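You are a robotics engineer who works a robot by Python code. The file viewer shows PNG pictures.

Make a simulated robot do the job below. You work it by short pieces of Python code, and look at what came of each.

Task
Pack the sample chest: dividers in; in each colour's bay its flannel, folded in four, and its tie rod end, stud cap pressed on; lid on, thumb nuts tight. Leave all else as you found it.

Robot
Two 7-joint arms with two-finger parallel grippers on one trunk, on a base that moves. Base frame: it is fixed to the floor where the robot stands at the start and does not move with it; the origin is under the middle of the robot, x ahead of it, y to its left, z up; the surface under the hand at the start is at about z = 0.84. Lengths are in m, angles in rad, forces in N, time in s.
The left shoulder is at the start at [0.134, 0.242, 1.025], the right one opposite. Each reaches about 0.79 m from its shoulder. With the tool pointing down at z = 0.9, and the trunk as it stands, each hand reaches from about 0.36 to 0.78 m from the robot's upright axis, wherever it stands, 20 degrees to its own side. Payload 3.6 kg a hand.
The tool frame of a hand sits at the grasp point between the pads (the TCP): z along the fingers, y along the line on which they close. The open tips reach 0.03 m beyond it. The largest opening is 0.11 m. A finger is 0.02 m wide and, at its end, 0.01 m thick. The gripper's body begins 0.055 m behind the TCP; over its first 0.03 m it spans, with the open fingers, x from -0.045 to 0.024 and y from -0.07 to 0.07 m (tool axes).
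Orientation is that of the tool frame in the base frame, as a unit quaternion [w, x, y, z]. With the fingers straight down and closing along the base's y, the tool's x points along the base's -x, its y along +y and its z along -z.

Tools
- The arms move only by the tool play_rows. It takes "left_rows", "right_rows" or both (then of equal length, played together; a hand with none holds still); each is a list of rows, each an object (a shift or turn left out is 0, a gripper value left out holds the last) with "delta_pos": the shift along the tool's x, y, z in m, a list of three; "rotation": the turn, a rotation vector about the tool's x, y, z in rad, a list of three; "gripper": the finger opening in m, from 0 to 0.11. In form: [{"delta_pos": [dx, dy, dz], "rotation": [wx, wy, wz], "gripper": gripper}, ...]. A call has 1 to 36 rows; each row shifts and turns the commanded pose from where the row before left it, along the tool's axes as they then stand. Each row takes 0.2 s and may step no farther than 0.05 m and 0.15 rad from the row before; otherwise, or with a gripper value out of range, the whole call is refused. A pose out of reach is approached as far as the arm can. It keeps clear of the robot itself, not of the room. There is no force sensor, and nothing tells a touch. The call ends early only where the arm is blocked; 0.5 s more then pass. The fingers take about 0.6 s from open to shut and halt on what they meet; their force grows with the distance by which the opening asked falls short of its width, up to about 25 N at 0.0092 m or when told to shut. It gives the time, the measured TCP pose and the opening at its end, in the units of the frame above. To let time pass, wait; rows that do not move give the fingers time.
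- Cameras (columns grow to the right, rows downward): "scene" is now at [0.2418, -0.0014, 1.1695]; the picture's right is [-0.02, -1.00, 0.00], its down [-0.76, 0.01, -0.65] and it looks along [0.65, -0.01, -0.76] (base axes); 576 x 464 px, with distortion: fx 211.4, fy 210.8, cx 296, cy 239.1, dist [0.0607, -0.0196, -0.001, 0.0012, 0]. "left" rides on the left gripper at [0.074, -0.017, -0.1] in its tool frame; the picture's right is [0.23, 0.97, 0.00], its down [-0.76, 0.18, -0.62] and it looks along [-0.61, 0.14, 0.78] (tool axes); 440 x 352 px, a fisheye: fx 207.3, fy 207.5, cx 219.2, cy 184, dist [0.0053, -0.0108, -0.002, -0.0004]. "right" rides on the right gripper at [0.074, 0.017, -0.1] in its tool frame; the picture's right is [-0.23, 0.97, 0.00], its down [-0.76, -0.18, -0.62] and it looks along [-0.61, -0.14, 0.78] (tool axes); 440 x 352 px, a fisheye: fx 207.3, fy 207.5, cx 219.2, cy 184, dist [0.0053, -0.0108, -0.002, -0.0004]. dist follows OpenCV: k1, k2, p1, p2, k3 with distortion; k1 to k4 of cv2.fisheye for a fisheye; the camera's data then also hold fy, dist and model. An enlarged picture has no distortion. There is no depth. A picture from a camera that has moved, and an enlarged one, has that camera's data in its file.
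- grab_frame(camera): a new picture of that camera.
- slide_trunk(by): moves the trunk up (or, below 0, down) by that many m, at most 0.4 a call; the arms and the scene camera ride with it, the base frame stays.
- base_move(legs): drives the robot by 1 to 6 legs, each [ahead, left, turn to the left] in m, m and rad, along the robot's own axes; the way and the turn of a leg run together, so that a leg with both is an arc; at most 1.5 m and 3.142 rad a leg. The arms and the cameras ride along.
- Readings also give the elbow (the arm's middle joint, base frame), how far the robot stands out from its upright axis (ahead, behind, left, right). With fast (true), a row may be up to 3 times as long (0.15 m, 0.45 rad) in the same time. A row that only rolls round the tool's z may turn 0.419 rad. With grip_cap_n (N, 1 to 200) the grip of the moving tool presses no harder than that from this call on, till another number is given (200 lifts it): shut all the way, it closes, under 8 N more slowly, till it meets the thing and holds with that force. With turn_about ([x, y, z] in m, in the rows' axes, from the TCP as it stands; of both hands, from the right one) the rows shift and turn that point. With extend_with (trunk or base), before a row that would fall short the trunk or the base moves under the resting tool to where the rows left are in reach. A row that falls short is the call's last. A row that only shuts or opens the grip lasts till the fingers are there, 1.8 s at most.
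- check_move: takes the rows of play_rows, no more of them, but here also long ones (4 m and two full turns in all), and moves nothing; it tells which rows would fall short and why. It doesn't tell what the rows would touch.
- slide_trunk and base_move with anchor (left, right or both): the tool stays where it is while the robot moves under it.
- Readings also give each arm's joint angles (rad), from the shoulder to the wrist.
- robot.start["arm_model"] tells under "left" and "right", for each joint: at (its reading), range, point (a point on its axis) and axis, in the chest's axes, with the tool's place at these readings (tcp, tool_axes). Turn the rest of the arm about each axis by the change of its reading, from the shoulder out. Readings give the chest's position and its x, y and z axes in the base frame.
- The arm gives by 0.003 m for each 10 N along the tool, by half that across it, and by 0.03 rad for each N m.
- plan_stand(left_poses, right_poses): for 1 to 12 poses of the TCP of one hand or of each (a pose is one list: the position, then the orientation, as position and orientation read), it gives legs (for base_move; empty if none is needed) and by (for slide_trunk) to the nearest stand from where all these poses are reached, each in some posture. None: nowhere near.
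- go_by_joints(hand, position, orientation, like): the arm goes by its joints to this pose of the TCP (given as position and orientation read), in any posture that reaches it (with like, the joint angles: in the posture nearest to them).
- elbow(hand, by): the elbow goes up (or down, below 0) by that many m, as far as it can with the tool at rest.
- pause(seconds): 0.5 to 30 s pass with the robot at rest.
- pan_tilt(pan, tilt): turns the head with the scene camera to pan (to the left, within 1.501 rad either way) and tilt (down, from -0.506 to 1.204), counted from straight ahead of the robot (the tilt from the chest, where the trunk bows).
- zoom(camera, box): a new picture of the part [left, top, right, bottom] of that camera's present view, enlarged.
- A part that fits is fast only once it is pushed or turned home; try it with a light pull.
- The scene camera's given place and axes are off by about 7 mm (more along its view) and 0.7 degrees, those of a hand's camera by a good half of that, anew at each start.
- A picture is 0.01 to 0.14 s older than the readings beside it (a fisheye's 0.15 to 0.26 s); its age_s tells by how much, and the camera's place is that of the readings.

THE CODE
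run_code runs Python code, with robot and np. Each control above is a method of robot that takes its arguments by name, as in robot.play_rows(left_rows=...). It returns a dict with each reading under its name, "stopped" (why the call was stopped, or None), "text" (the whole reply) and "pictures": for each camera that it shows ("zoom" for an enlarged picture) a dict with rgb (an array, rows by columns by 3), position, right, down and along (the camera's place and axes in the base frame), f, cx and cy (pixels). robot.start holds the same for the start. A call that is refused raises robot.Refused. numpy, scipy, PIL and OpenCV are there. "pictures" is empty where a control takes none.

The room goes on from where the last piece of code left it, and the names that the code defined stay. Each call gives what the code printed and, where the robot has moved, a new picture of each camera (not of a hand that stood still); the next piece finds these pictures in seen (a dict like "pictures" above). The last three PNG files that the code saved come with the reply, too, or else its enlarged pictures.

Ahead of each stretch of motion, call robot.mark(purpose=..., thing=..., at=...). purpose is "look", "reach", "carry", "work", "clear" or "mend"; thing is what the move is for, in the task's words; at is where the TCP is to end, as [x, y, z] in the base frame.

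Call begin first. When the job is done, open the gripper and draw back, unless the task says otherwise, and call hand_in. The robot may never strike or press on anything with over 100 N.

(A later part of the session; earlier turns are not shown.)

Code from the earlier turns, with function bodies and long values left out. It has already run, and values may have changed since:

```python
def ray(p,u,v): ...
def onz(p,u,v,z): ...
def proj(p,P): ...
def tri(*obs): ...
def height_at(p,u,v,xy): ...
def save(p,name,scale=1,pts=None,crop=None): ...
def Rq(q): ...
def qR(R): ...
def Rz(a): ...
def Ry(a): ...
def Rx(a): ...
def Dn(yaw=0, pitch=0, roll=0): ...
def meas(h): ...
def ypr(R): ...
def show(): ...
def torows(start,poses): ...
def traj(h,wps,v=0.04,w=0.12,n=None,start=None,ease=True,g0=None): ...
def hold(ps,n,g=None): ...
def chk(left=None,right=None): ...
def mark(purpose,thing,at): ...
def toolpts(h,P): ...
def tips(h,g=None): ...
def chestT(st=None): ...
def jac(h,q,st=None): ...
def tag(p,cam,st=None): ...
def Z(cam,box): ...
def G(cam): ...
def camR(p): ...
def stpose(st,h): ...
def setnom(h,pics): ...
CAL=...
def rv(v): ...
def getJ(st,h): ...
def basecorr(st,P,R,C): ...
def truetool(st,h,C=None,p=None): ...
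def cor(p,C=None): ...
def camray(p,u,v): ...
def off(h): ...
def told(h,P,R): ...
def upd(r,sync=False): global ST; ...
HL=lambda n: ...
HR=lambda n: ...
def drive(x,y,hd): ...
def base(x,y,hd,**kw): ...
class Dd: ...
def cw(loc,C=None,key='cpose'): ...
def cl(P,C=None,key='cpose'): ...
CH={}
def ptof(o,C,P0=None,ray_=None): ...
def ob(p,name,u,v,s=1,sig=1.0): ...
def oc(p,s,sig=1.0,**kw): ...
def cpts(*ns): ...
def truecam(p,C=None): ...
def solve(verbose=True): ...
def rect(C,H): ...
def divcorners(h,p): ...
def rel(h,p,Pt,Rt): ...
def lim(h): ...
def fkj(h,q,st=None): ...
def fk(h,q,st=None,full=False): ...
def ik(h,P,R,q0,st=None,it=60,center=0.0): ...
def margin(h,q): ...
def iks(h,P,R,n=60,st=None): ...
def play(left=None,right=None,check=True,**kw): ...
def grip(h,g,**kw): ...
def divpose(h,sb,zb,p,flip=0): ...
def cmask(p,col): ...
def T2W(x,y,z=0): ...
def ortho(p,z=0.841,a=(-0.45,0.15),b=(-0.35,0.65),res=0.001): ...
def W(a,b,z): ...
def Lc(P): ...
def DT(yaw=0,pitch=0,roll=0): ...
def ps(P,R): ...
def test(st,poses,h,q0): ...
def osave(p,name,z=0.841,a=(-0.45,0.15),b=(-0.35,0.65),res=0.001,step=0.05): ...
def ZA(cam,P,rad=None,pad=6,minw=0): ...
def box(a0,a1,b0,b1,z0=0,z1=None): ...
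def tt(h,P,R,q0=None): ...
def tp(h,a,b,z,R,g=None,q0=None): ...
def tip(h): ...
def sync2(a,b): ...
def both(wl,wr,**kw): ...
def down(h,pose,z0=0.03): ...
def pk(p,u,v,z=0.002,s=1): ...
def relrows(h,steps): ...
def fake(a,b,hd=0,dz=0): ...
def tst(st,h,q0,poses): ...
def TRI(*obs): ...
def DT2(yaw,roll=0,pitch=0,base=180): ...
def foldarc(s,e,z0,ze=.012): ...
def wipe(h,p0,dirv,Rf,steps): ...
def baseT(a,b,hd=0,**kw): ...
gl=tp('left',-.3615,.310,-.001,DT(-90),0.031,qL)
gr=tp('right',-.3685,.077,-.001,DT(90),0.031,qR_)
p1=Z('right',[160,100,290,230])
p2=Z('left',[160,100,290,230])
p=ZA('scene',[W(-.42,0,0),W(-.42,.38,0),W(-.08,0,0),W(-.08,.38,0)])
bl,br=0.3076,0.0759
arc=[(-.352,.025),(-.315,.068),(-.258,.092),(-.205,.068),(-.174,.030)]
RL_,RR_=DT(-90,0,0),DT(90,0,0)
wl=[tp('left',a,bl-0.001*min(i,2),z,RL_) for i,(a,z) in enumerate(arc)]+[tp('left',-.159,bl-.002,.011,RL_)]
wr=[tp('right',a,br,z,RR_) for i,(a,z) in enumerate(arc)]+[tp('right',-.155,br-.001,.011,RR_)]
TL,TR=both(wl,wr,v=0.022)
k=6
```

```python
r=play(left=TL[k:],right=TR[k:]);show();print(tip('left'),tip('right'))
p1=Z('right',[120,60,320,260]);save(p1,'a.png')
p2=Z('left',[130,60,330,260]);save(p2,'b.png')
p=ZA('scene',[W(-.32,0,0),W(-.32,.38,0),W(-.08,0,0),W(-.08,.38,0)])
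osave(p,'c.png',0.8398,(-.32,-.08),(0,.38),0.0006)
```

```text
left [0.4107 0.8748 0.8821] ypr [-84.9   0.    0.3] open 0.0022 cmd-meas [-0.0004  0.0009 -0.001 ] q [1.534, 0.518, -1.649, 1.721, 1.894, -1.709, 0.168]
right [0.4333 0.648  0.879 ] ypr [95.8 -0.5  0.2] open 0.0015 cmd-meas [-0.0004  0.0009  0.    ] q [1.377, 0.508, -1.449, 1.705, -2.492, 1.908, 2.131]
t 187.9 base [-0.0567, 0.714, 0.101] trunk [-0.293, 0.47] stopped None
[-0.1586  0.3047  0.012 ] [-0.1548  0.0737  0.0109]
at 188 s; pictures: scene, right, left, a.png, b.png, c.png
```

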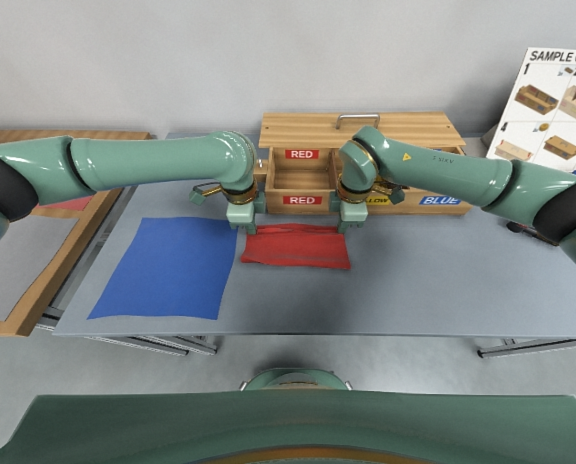

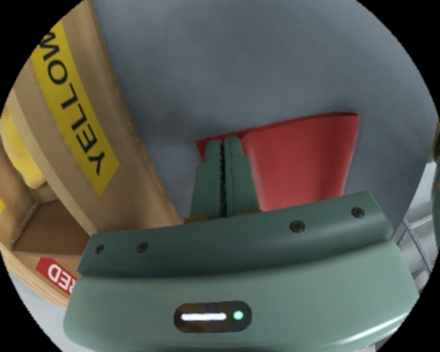

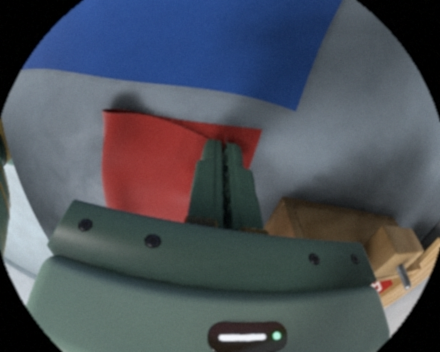

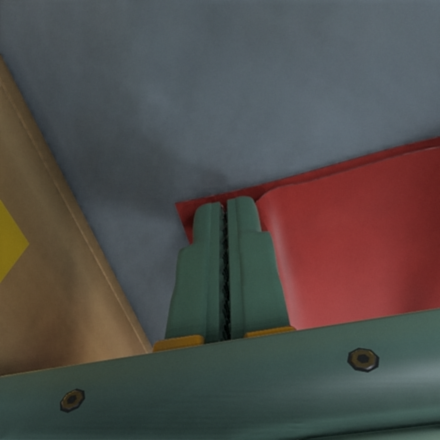

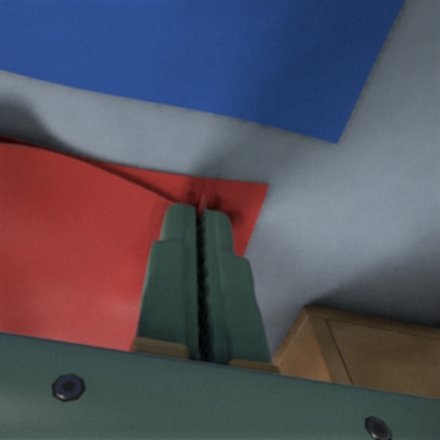

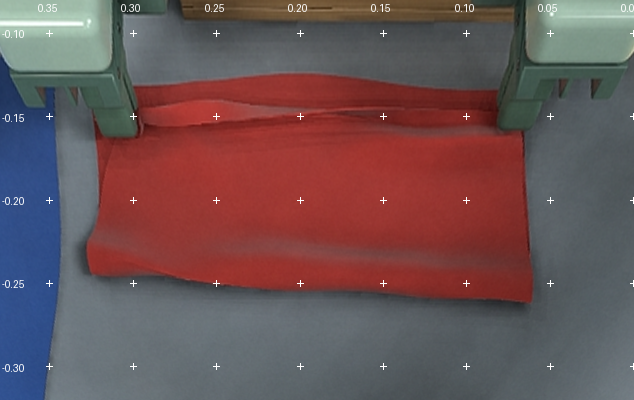

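```python
mark('clear','red flannel',list(W(-.13,.075,.06)))
sl=[(0.002,.010,0,.010),(0.009,.009,0,.016),(.020,.008,0,.018),(.029,.008,0,.018),(.029,.022,0,.018)]
sr=[(0.002,.010,0,.010),(0.008,.009,0,.016),(.018,.008,0,.018),(.026,.008,0,.018),(.026,.022,0,.018)]
A=wipe('left',(-.159,bl-.002),(1,0),lambda t:RL_,sl);B=wipe('right',(-.155,br-.001),(1,0),lambda t:RR_,sr)
wl=[tp('left',-.137,.31,.06,RL_,.02),tp('left',-.19,.39,.13,RL_,.025),tp('left',-.25,.468,.17,RL_,.03)]
wr=[tp('right',-.135,.078,.06,RR_,.02),tp('right',-.17,.14,.10,DT(125),.028),tp('right',-.19,.25,.095,DT(172,0,-2),.034)]
nl=traj('left',wl,start=A[-1][:2],g0=.018,v=.035);nr=traj('right',wr,start=B[-1][:2],g0=.018,v=.035,w=.135)
print(len(nl),len(nr))
nl=traj('left',wl,start=A[-1][:2],g0=.018,n=max(len(nl),len(nr)-2))
r=play(left=A+nl,right=B+nr);show();print(tip('left'),tip('right'))
p=ZA('scene',[W(-.32,0,0),W(-.32,.38,0),W(-.08,0,0),W(-.08,.38,0)])
osave(p,'c.png',0.8398,(-.32,-.08),(0,.38),0.0006)
p=G('right');osave(p,'b.png',0.8398+.002,(-.32,-.08),(0,.38),0.0006)
```

```text
9 13
left [0.3046 1.0291 1.0412] ypr [-84.7   0.    0.5] open 0.0298 cmd-meas [ 0.0005  0.0009 -0.001 ] q [1.925, 1.155, -1.597, 2.224, 2.389, -2.012, 0.164]
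right [0.382  0.8195 0.9634] ypr [177.7  -0.3   2.7] open 0.0335 cmd-meas [ 0.0002  0.0004 -0.0008] q [1.712, 0.0, -1.627, 1.464, -2.192, 1.899, 0.991]
t 191.9 base [-0.0567, 0.714, 0.101] trunk [-0.293, 0.47] stopped None
[-0.2505  0.4671  0.171 ] [-0.1904  0.2495  0.0958]
at 192 s; pictures: scene, right, left, c.png, b.png
```

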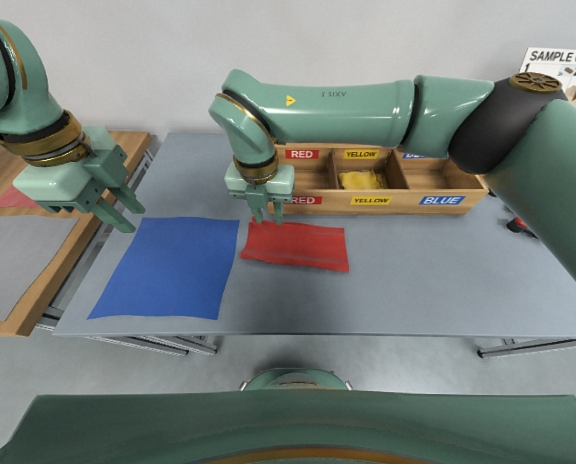

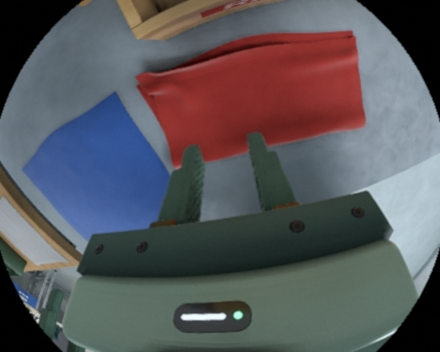

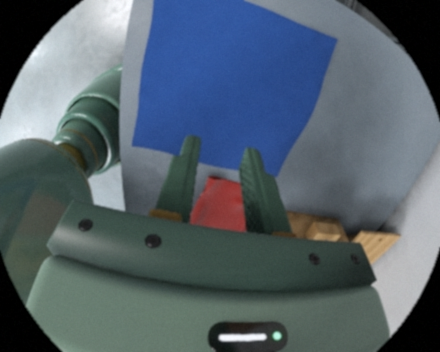

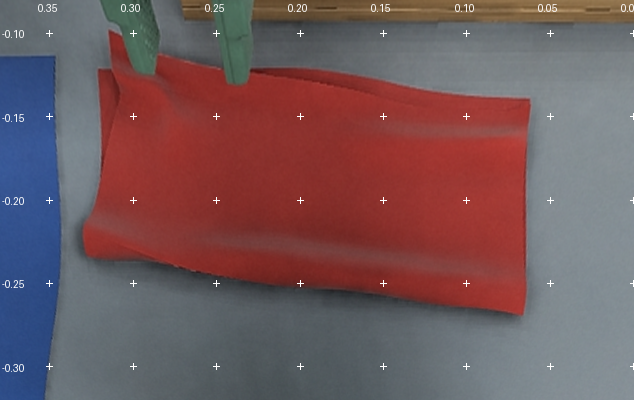

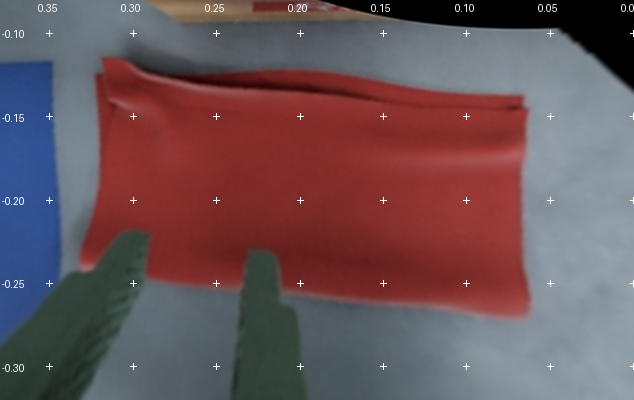

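```python
Rg=DT(177,0,-3)
g2=tp('right',-.183,.3065,0.0,Rg,.034)
mark('reach','red flannel',list(g2[0]))
pre=(g2[0]+[0,0,.03],g2[1],.034)
t=traj('right',[pre],v=.03,ease=False)+down('right',g2)
r=play(right=t);show();print(tip('right'))
p1=Z('right',[130,80,330,280]);save(p1,'a.png')
```

```text
left [0.3047 1.0291 1.0412] ypr [-84.7   0.    0.5] open 0.0298 cmd-meas [ 0.0004  0.0009 -0.001 ] q [1.925, 1.155, -1.597, 2.224, 2.389, -2.012, 0.164]
right [0.3837 0.877  0.8698] ypr [-177.2   -0.4    3.4] open 0.0332 cmd-meas [ 0.      0.0006 -0.0014] q [1.539, -0.237, -1.733, 1.1, -2.232, 1.737, 0.878]
t 193.3 base [-0.0567, 0.714, 0.101] trunk [-0.293, 0.47] stopped None
[-0.1832  0.306   0.0015]
at 193 s; pictures: scene, right, a.png
```

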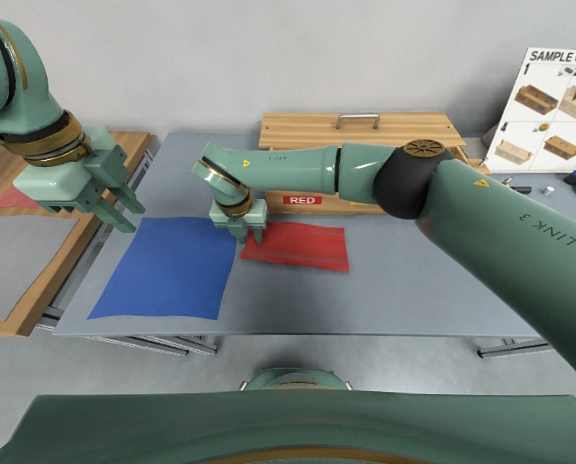

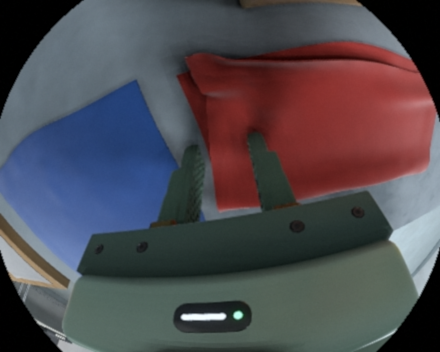

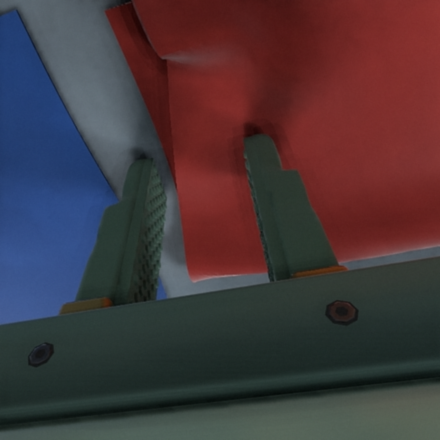

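```python
mark('work','red flannel',list(g2[0]))
r=play(right=[(g2[0],g2[1],g) for g in(.017,0,0)],check=False);show();print(tip('right'))
p1=Z('right',[130,60,330,260]);save(p1,'a.png')
p=ZA('scene',[W(-.32,0,0),W(-.32,.38,0),W(-.08,0,0),W(-.08,.38,0)])
osave(p,'c.png',0.8398,(-.32,-.08),(0,.38),0.0006)
```

```text
left [0.3044 1.029  1.0412] ypr [-84.7   0.    0.5] open 0.0298 cmd-meas [ 0.0007  0.001  -0.001 ] q [1.925, 1.155, -1.597, 2.224, 2.389, -2.012, 0.164]
right [0.3835 0.877  0.8701] ypr [-177.2   -0.5    3.5] open 0.0084 cmd-meas [ 0.0002  0.0006 -0.0017] q [1.539, -0.237, -1.733, 1.101, -2.234, 1.737, 0.881]
t 199.4 base [-0.0567, 0.714, 0.101] trunk [-0.293, 0.47] stopped None
[-0.1833  0.306   0.0018]
at 199 s; pictures: scene, right, a.png, c.png
```

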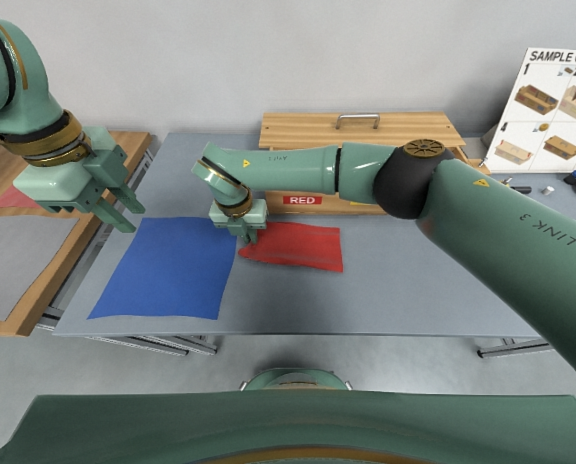

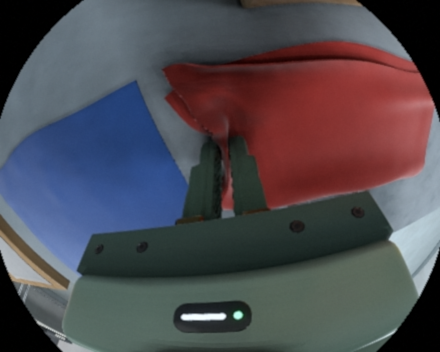

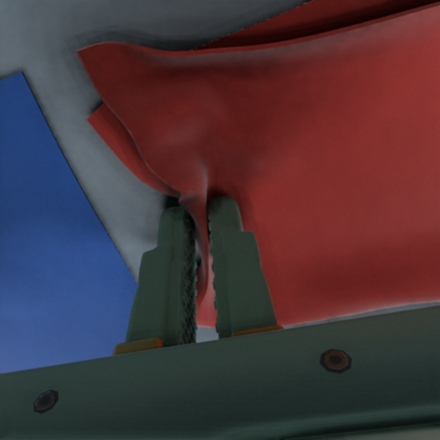

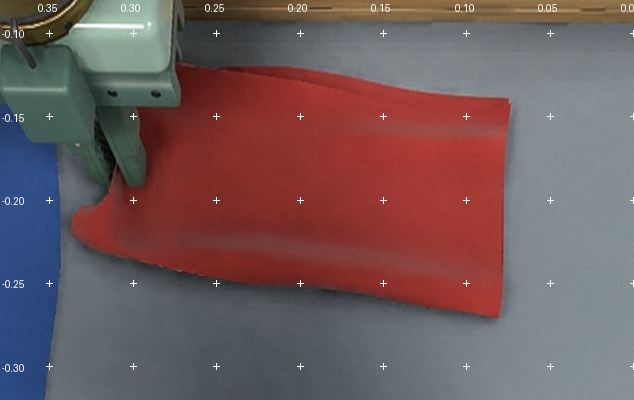

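```python
b0=.306
off=[-.008,-.046,-.105,-.158,-.19,-.202];zs=[.028,.075,.096,.074,.042,.022];ro=[0,9,21,33,42,46]
As=[-.184,-.187,-.192,-.197,-.199,-.200];ys=[177,177,178,178,178.5,178.5]
wr=[tp('right',a,b0+o,z,DT(y,0,ro_)) for a,o,z,y,ro_ in zip(As,off,zs,ys,ro)]
TR=traj('right',wr,v=.022);print(len(TR));chk(None,TR)
mark('work','red flannel',list(wr[-1][0]))
k=6
r=play(right=TR[:k]);show();print(tip('right'))
p=ZA('scene',[W(-.32,0,0),W(-.32,.38,0),W(-.08,0,0.1),W(-.08,.38,0.1)]);save(p,'a.png')
```

```text
15
every row is in reach
left [0.3047 1.0292 1.0411] ypr [-84.7   0.    0.5] open 0.0298 cmd-meas [ 0.0004  0.0008 -0.0009] q [1.925, 1.155, -1.597, 2.224, 2.389, -2.011, 0.164]
right [0.3847 0.8009 0.9534] ypr [-176.8    0.4  -13. ] open 0.0077 cmd-meas [-0.0001  0.0007 -0.0009] q [1.562, 0.223, -1.496, 1.681, -2.208, 1.679, 0.977]
t 201.1 base [-0.0567, 0.714, 0.101] trunk [-0.293, 0.47] stopped None
[-0.1886  0.2383  0.0867]
at 202 s; pictures: scene, right, a.png
```

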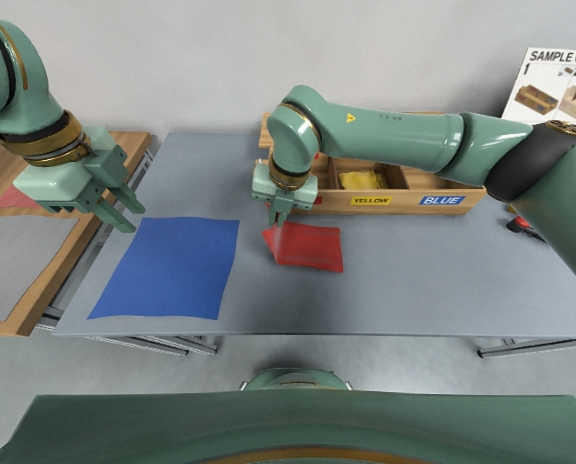

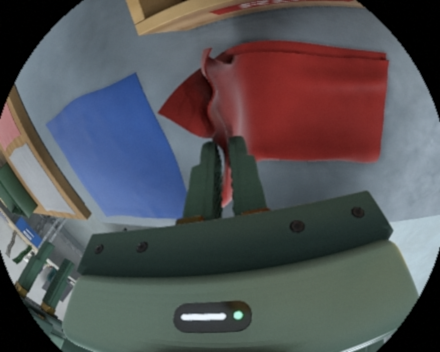

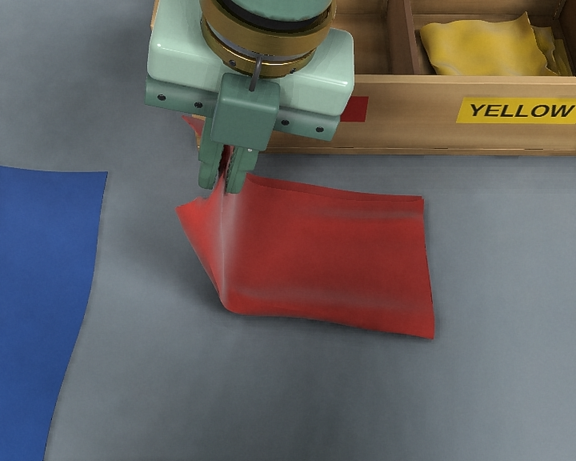

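```python
p1=Z('right',[130,30,310,210]);save(p1,'a.png',2)
p2=G('left');p2=ZA('left',[W(-.1,.2,0),W(-.27,.2,0),W(-.1,.33,0),W(-.27,.33,0),W(-.19,.24,.11)]);save(p2,'b.png',2)
p=Z('scene',[250,200,320,275]);save(p,'c.png',1.5)
```

```text
at 202 s; pictures: a.png, b.png, c.png
```

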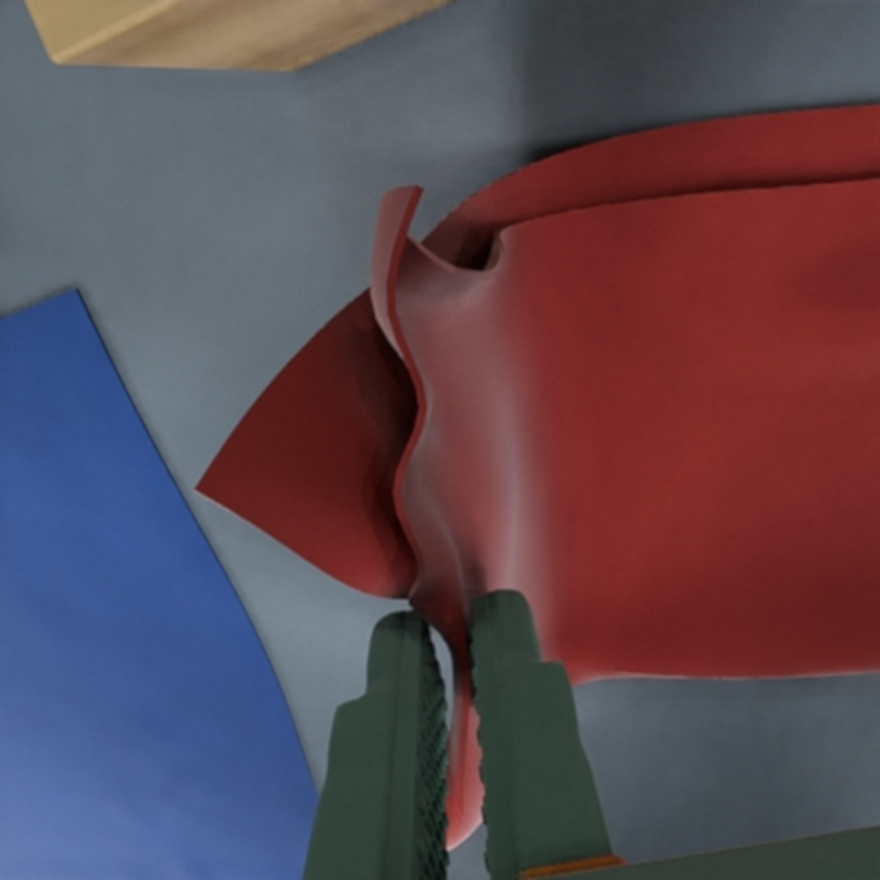

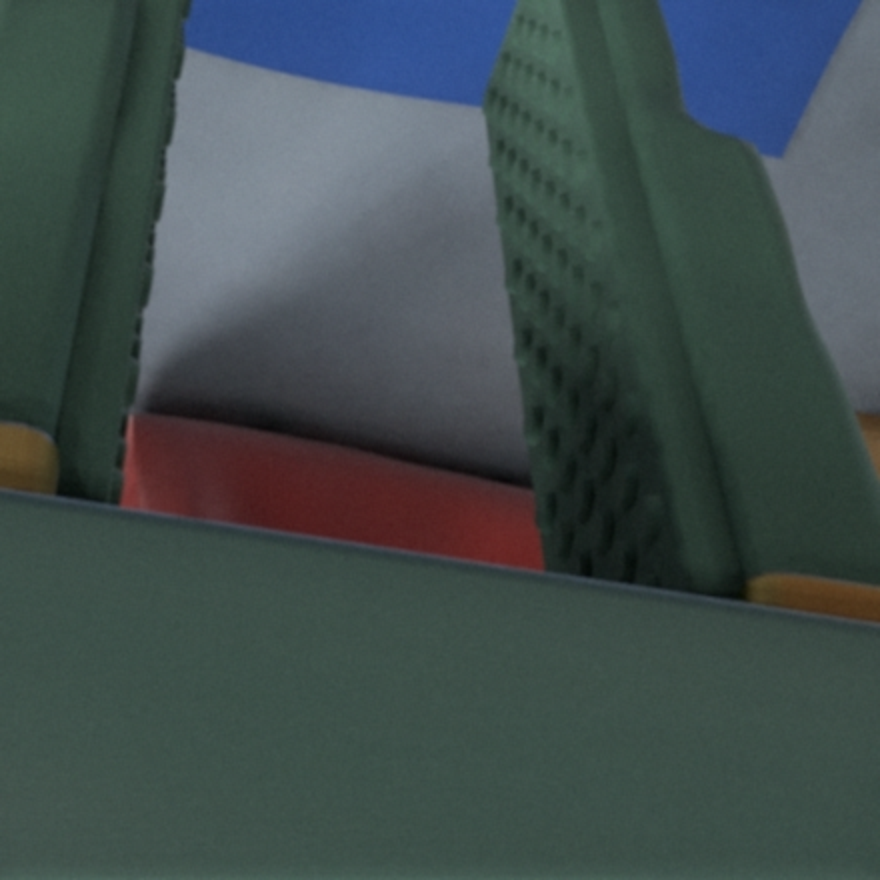

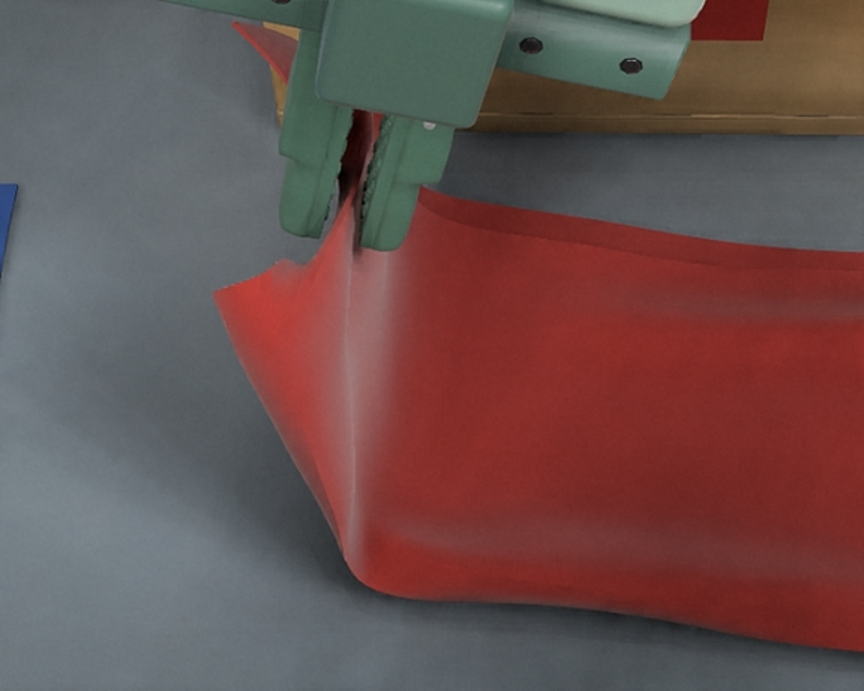

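```python
for u in((420,187),(197,489)):
  for v in((235,22),(215,292)):
    print(u,v,TRI((p1,*u,2),(p,*v,1.5)))
for z in(0,.02,.04,.06,.08): print(z,pk(p1,197,489,0.8398+z,2),pk(p,215,292,0.8398+z,1.5))
```

```text
(420, 187) (235, 22) (array([-0.117 ,  0.2513,  0.0681]), [0.0218, 0.0218])
(420, 187) (215, 292) (array([-0.118 ,  0.2783, -0.056 ]), [0.0165, 0.0165])
(197, 489) (235, 22) (array([-0.1446,  0.2658,  0.1045]), [0.0004, 0.0004])
(197, 489) (215, 292) (array([-0.1672,  0.292 ,  0.0387]), [0.0176, 0.0176])
0 [ 0.0491 -0.2493  0.8398] [-0.7417  0.1211  0.8398]
0.02 [ 0.0544 -0.2633  0.8598] [-0.7557  0.1172  0.8598]
0.04 [ 0.0596 -0.2773  0.8798] [-0.7697  0.1133  0.8798]
0.06 [ 0.0649 -0.2913  0.8998] [-0.7837  0.1095  0.8998]
0.08 [ 0.0702 -0.3053  0.9198] [-0.7978  0.1056  0.9198]
at 202 s; pictures: none, as the robot has not moved
```

```python
r=play(right=TR[k:]);show();print(tip('right'))
p=ZA('scene',[W(-.32,0,0),W(-.32,.30,0),W(-.08,0,0.),W(-.08,.30,0.)]);osave(p,'c.png',0.8398,(-.32,-.08),(0,.30),0.0005)
p1=Z('right',[110,20,330,240]);save(p1,'a.png',1.5)
```

```text
left [0.3046 1.0288 1.0412] ypr [-84.7   0.    0.5] open 0.0298 cmd-meas [ 0.0005  0.0012 -0.001 ] q [1.925, 1.155, -1.597, 2.224, 2.389, -2.011, 0.164]
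right [0.3856 0.6513 0.881 ] ypr [-175.3    1.   -45.9] open 0.0074 cmd-meas [ 0.0006  0.0018 -0.0002] q [0.995, 0.869, -1.178, 1.911, -1.798, 1.073, 0.49]
t 204.5 base [-0.0567, 0.714, 0.101] trunk [-0.293, 0.47] stopped None
[-0.2007  0.102   0.022 ]
at 204 s; pictures: scene, right, c.png, a.png
```

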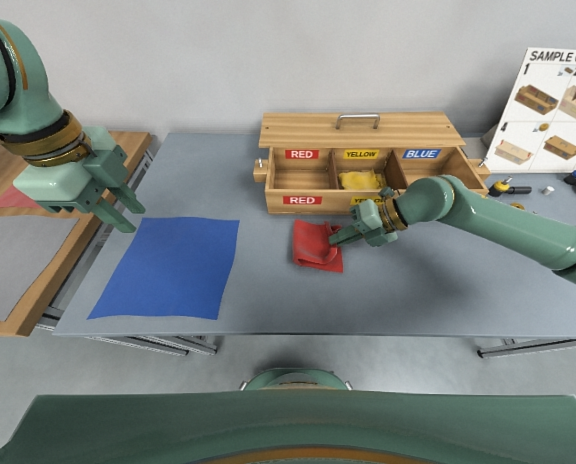

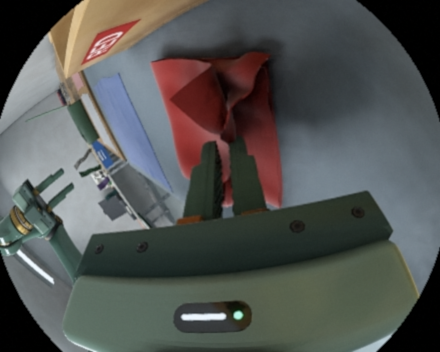

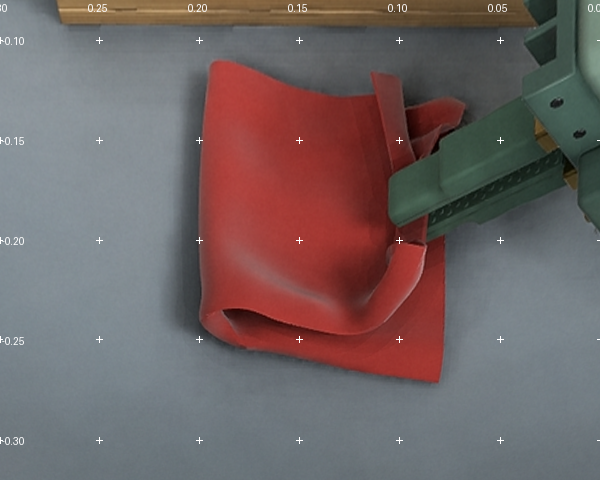

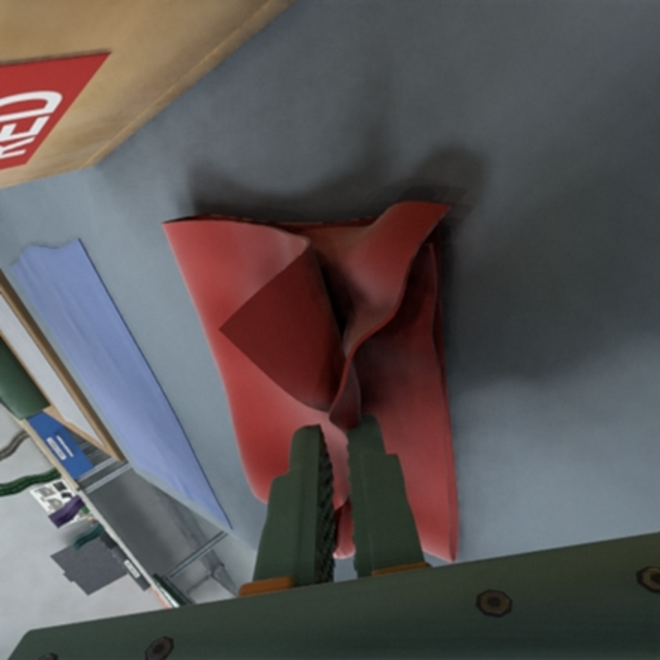

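```python
steps=[(.003,.021,43,.014),(.01,.018,35,.019),(.019,.014,27,.022),(.029,.012,19,.025),(.04,.011,11,.027),(.051,.011,5,.028),(.056,.024,2,.03)]
B=wipe('right',(-.2,.104),(0,-1),lambda t:DT(178.5,0,t),steps)
nr=traj('right',[tp('right',-.2,.055,.06,DT(179),.04),tp('right',-.197,.085,.09,DT(180),.062)],start=B[-1][:2],g0=.03,v=.03)
mark('clear','red flannel',list(nr[-1][0]))
r=play(right=B+nr);show();print(tip('right'))
p=ZA('scene',[W(-.32,0,0),W(-.32,.30,0),W(-.08,0,0.),W(-.08,.30,0.)]);osave(p,'c.png',0.8398,(-.32,-.08),(0,.30),0.0005)
p1=Z('right',[70,20,290,240]);save(p1,'a.png',1.5)
osave(p1,'b.png',0.8398+.005,(-.32,-.08),(0,.30),0.0005)
```

```text
left [0.3047 1.0289 1.0411] ypr [-84.7   0.    0.5] open 0.0298 cmd-meas [ 0.0004  0.0011 -0.0009] q [1.925, 1.155, -1.597, 2.224, 2.389, -2.011, 0.164]
right [0.39   0.6534 0.9579] ypr [-174.5    0.     0.3] open 0.0626 cmd-meas [ 0.0005  0.0009 -0.0002] q [1.632, 0.553, -1.55, 1.932, -2.278, 1.922, 0.757]
t 207.1 base [-0.0567, 0.714, 0.101] trunk [-0.293, 0.47] stopped None
[-0.1975  0.0841  0.0902]
at 207 s; pictures: scene, right, c.png, a.png, b.png
```

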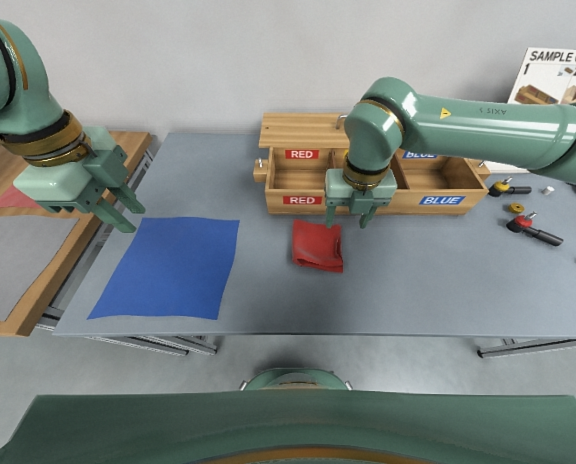

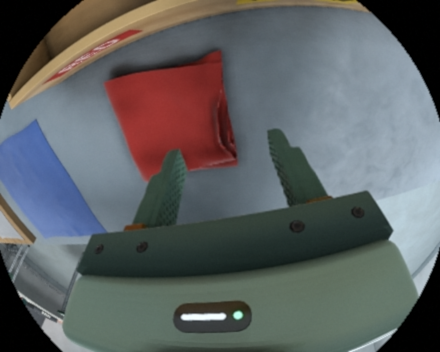

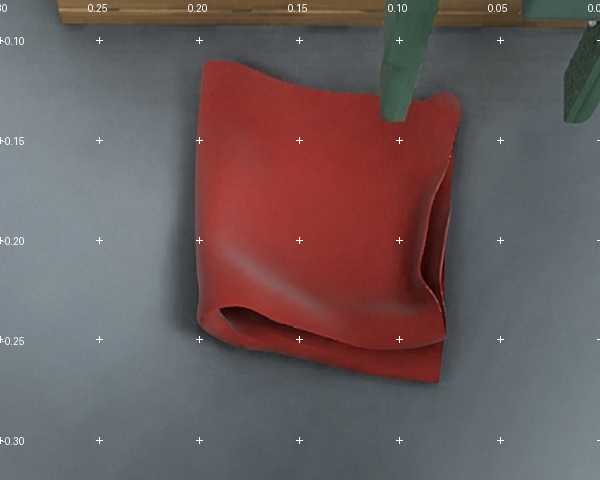

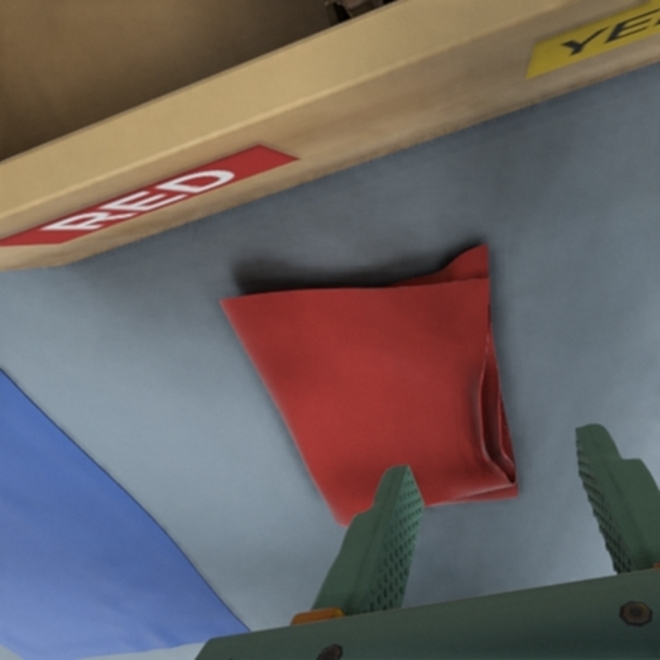

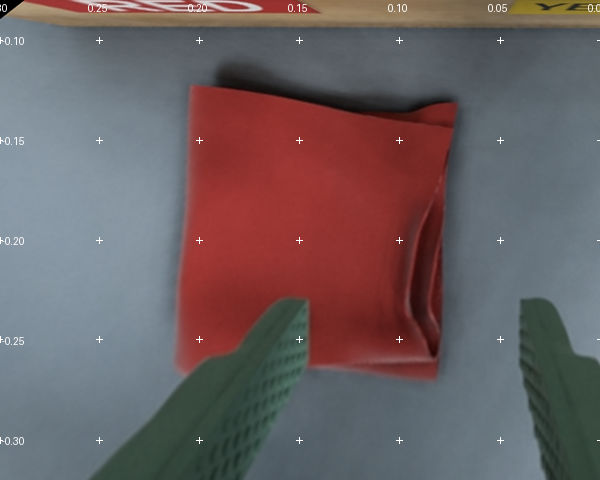

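```python
Rg=DT(180)
g3=tp('right',-.197,.140,0.001,Rg,.062)
mark('reach','red flannel',list(g3[0]))
pre=(g3[0]+[0,0,.035],g3[1],.062)
t=traj('right',[pre],v=.03,ease=False)+down('right',g3,0.035)
# reach test for the bay
bayb=.177
pl=[(-.04,.14),(-.045,.082),(-.03,.058),(.005,.038),(.026,.026)]
wp=[tp('right',-.197,.14,.12,Rg),tp('right',-.15,.14,.175,Rg),tp('right',-.04,bayb-.035,.17,Rg)]+[tp('right',.004,bayb+d+.004,z,Rg) for d,z in pl]
tq=traj('right',wp,start=g3[:2],v=.03);print(len(t+tq))
chk(None,t+tq)
r=play(right=t);show();print(tip('right'))
```

```text
24
right hand would fall short: row 22, 23, 24 (row 22: the arm is stretched; short by 0.02 m and 0.0 rad; the last pose is in reach with the trunk moved by -0.2 m; with extend_with the robot looks for a place from which the rows are in reach)
left [0.3044 1.029  1.041 ] ypr [-84.7   0.    0.5] open 0.0298 cmd-meas [ 0.0007  0.001  -0.0008] q [1.923, 1.155, -1.597, 2.224, 2.388, -2.011, 0.164]
right [0.3844 0.7088 0.8719] ypr [-174.4   -0.2    0.7] open 0.0617 cmd-meas [ 0.0005  0.0003 -0.0029] q [1.47, 0.363, -1.628, 1.763, -2.4, 1.791, 0.86]
t 208.8 base [-0.0567, 0.714, 0.101] trunk [-0.293, 0.47] stopped None
[-0.1975  0.1395  0.0039]
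at 209 s; pictures: scene, right
```

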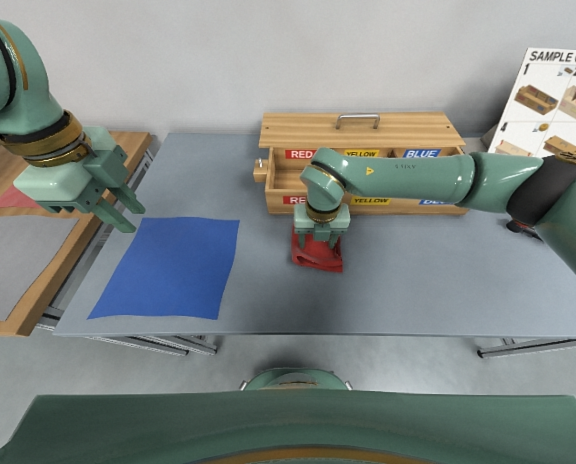

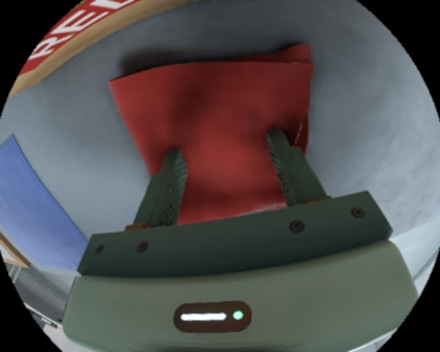

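```python
mark('carry','red flannel',list(W(-.19,.14,.2)))
r=play(right=[(g3[0],g3[1],g) for g in(.046,.03,.014,0,0)],check=False);show()
t=traj('right',[tp('right',-.197,.14,.06,Rg),tp('right',-.195,.14,.175,Rg)],v=.025)
r=play(right=t);show();print(tip('right'))
p=ZA('scene',[W(-.3,0,0.05),W(-.3,.28,0.05),W(-.1,0,0.2),W(-.1,.28,0.2)]);save(p,'c.png')
p1=Z('right',[110,20,330,240]);save(p1,'a.png',1.5)
```

```text
left [0.3043 1.029  1.0412] ypr [-84.7   0.    0.5] open 0.0298 cmd-meas [ 0.0008  0.001  -0.001 ] q [1.923, 1.155, -1.597, 2.224, 2.388, -2.011, 0.164]
right [0.3844 0.7086 0.8722] ypr [-174.2   -0.1    0.2] open 0.0084 cmd-meas [ 0.0005  0.0005 -0.0032] q [1.466, 0.368, -1.625, 1.766, -2.396, 1.785, 0.857]
t 211.6 base [-0.0567, 0.714, 0.101] trunk [-0.293, 0.47] stopped None
left [0.3047 1.0289 1.0411] ypr [-84.7   0.    0.5] open 0.0298 cmd-meas [ 0.0004  0.0011 -0.0009] q [1.925, 1.155, -1.597, 2.224, 2.389, -2.011, 0.164]
right [0.3876 0.7081 1.0428] ypr [-174.4    0.1    0.5] open 0.0065 cmd-meas [ 0.0002  0.0011 -0.0004] q [1.81, 0.375, -1.489, 1.806, -2.159, 2.054, 0.747]
t 213.5 base [-0.0567, 0.714, 0.101] trunk [-0.293, 0.47] stopped None
[-0.1954  0.139   0.1754]
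at 214 s; pictures: scene, right, c.png, a.png
```

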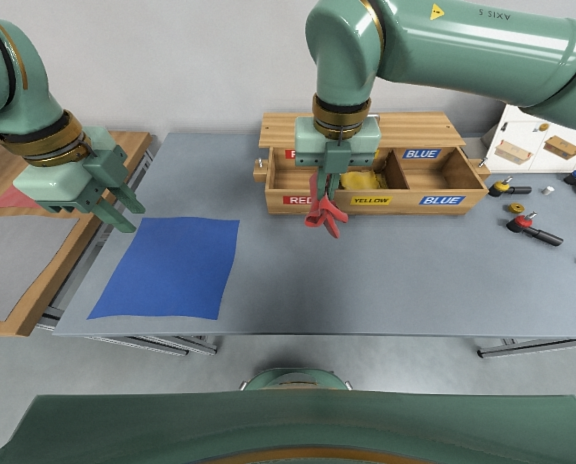

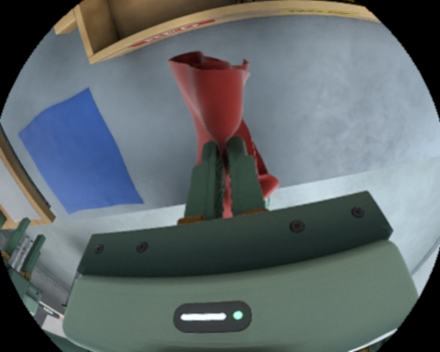

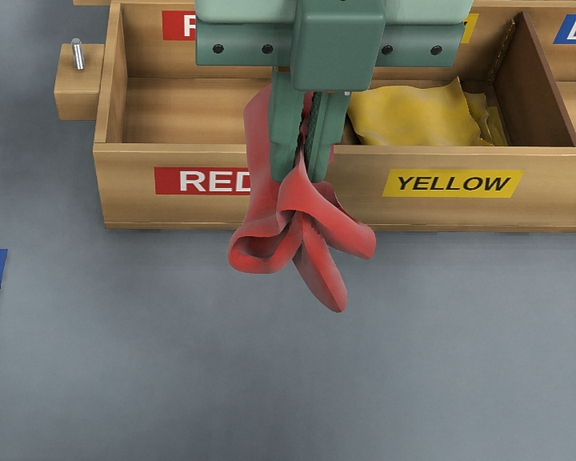

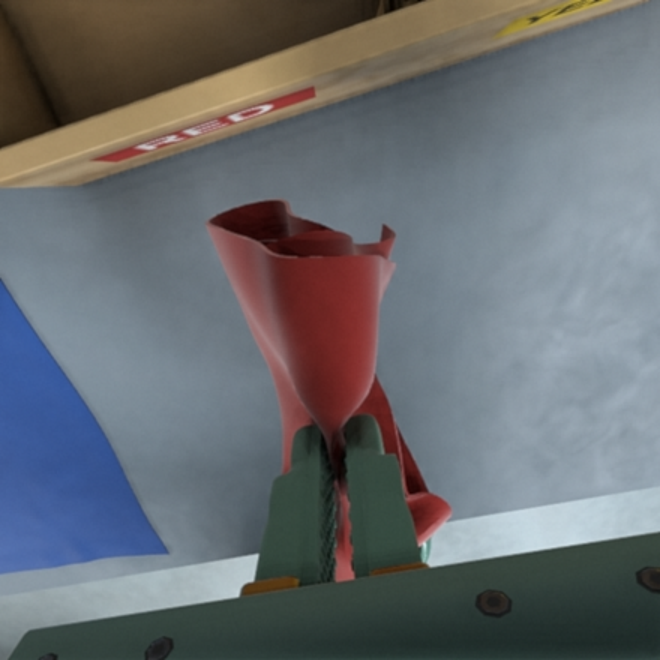

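```python
mark('carry','red flannel',list(W(-.195,.43,.205)))
r=baseT(-.638,.478,0);show();print(tip('right'),tip('left'))
```

```text
base at [-0.641  0.483] -0.030900355511129796 None
left [0.2793 1.3193 1.0413] ypr [-84.9   0.    0.5] open 0.0298 cmd-meas [0. 0. 0.] q [1.925, 1.154, -1.597, 2.222, 2.389, -2.011, 0.164]
right [0.3616 0.9988 1.0425] ypr [-174.5    0.     0.3] open 0.0065 cmd-meas [0. 0. 0.] q [1.81, 0.375, -1.489, 1.808, -2.159, 2.054, 0.747]
t 216.2 base [-0.087, 1.0088, 0.093] trunk [-0.292, 0.471] stopped None
[-0.194   0.4309  0.1751] [-0.2485  0.7584  0.1711]
at 216 s; pictures: scene, right, left
```

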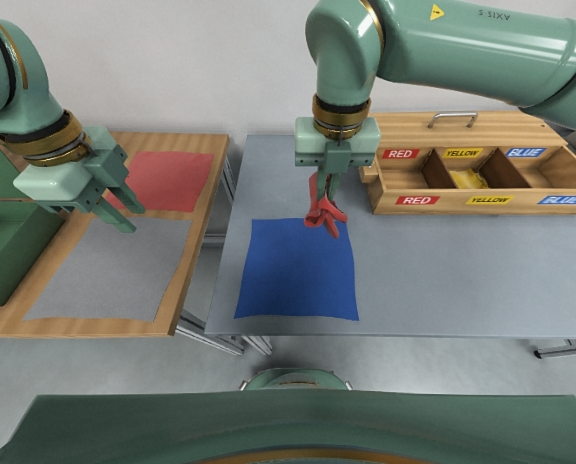

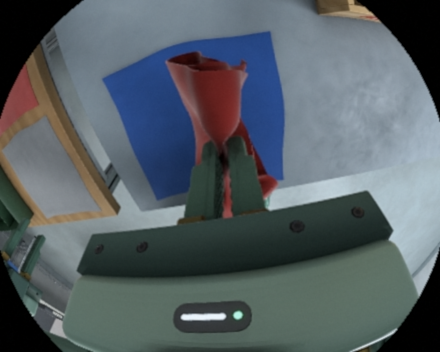

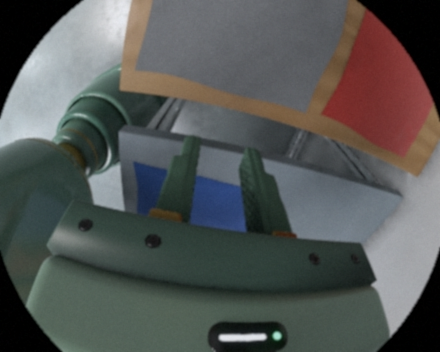

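```python
Rg=DT(180);bayb=.179
wp=[tp('right',-.10,.28,.185,Rg),tp('right',-.015,bayb-.02,.175,Rg),tp('right',.002,bayb-.036,.135,Rg),tp('right',.002,bayb-.04,.082,Rg)]
t=traj('right',wp,v=.032)
mark('carry','red flannel',list(tp('right',.002,bayb+.02,.012,Rg)[0]))
r=play(right=t);show();print(tip('right'))
p=ZA('scene',cpts(*CH)[:1].tolist() if 0 else [W(-.1,.06,0),W(.1,.06,0.1),W(-.1,.29,0),W(.1,.29,0.15)]);save(p,'c.png')
p1=Z('right',[90,10,350,270]);save(p1,'a.png',1.5)
```

```text
left [0.2792 1.3198 1.0411] ypr [-84.9   0.    0.5] open 0.0298 cmd-meas [ 0.0001 -0.0005  0.0002] q [1.925, 1.154, -1.597, 2.222, 2.389, -2.012, 0.164]
right [0.584  0.7276 0.951 ] ypr [-174.3    0.3    0.4] open 0.0065 cmd-meas [ 0.0008  0.0001 -0.0006] q [1.71, 0.571, -1.686, 0.834, -2.058, 1.78, -0.297]
t 220.1 base [-0.087, 1.0084, 0.093] trunk [-0.292, 0.471] stopped None
[0.0012 0.1391 0.0826]
at 221 s; pictures: scene, right, c.png, a.png
```

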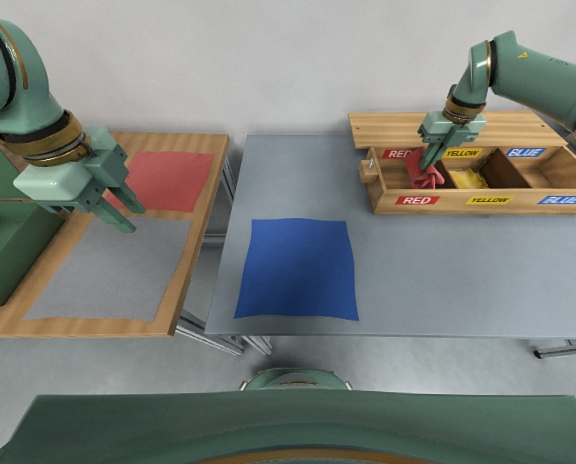

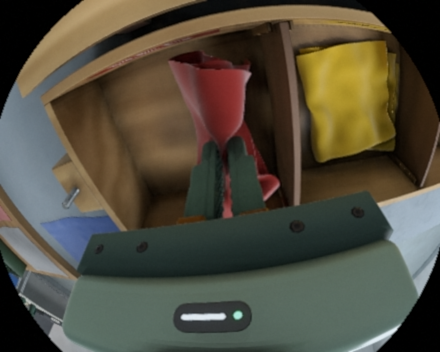

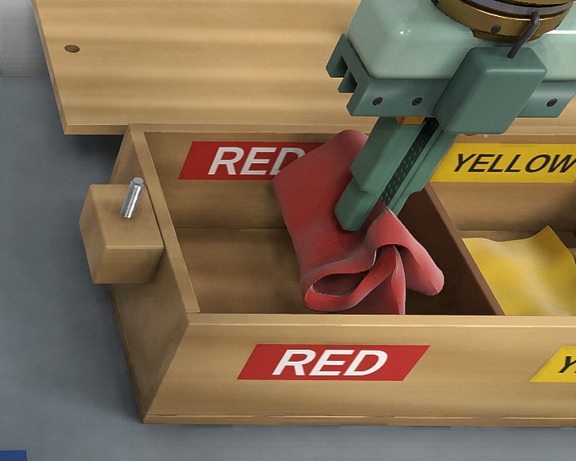

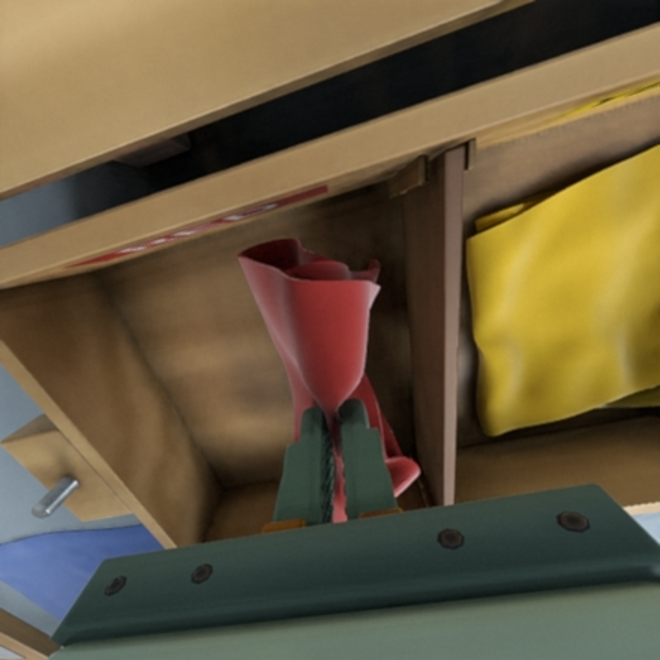

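```python
wp=[tp('right',.002,bayb+d,z,Rg) for d,z in[(-.028,.058),(.006,.038),(.024,.026)]]
r=play(right=traj('right',wp,v=.018));show();print(tip('right'))
p=ZA('scene',[W(-.1,.06,0),W(.1,.06,0.1),W(-.1,.29,0),W(.1,.29,0.15)]);save(p,'c.png')
p1=Z('right',[90,10,350,270]);save(p1,'a.png',1.5)
osave(p1,'b.png',0.8398+.012,(-.1,.1),(.07,.28),0.0005)
```

```text
left [0.2792 1.3198 1.0411] ypr [-84.9   0.    0.5] open 0.0298 cmd-meas [ 0.0001 -0.0005  0.0002] q [1.925, 1.154, -1.597, 2.222, 2.389, -2.012, 0.164]
right [0.5784 0.791  0.8952] ypr [-174.3    0.1    0.6] open 0.0065 cmd-meas [ 0.0001  0.0005 -0.0008] q [1.602, 0.466, -1.66, 0.85, -2.072, 1.67, -0.119]
t 222.3 base [-0.087, 1.0084, 0.093] trunk [-0.292, 0.471] stopped None
[0.0018 0.2025 0.0268]
at 222 s; pictures: scene, right, c.png, a.png, b.png
```

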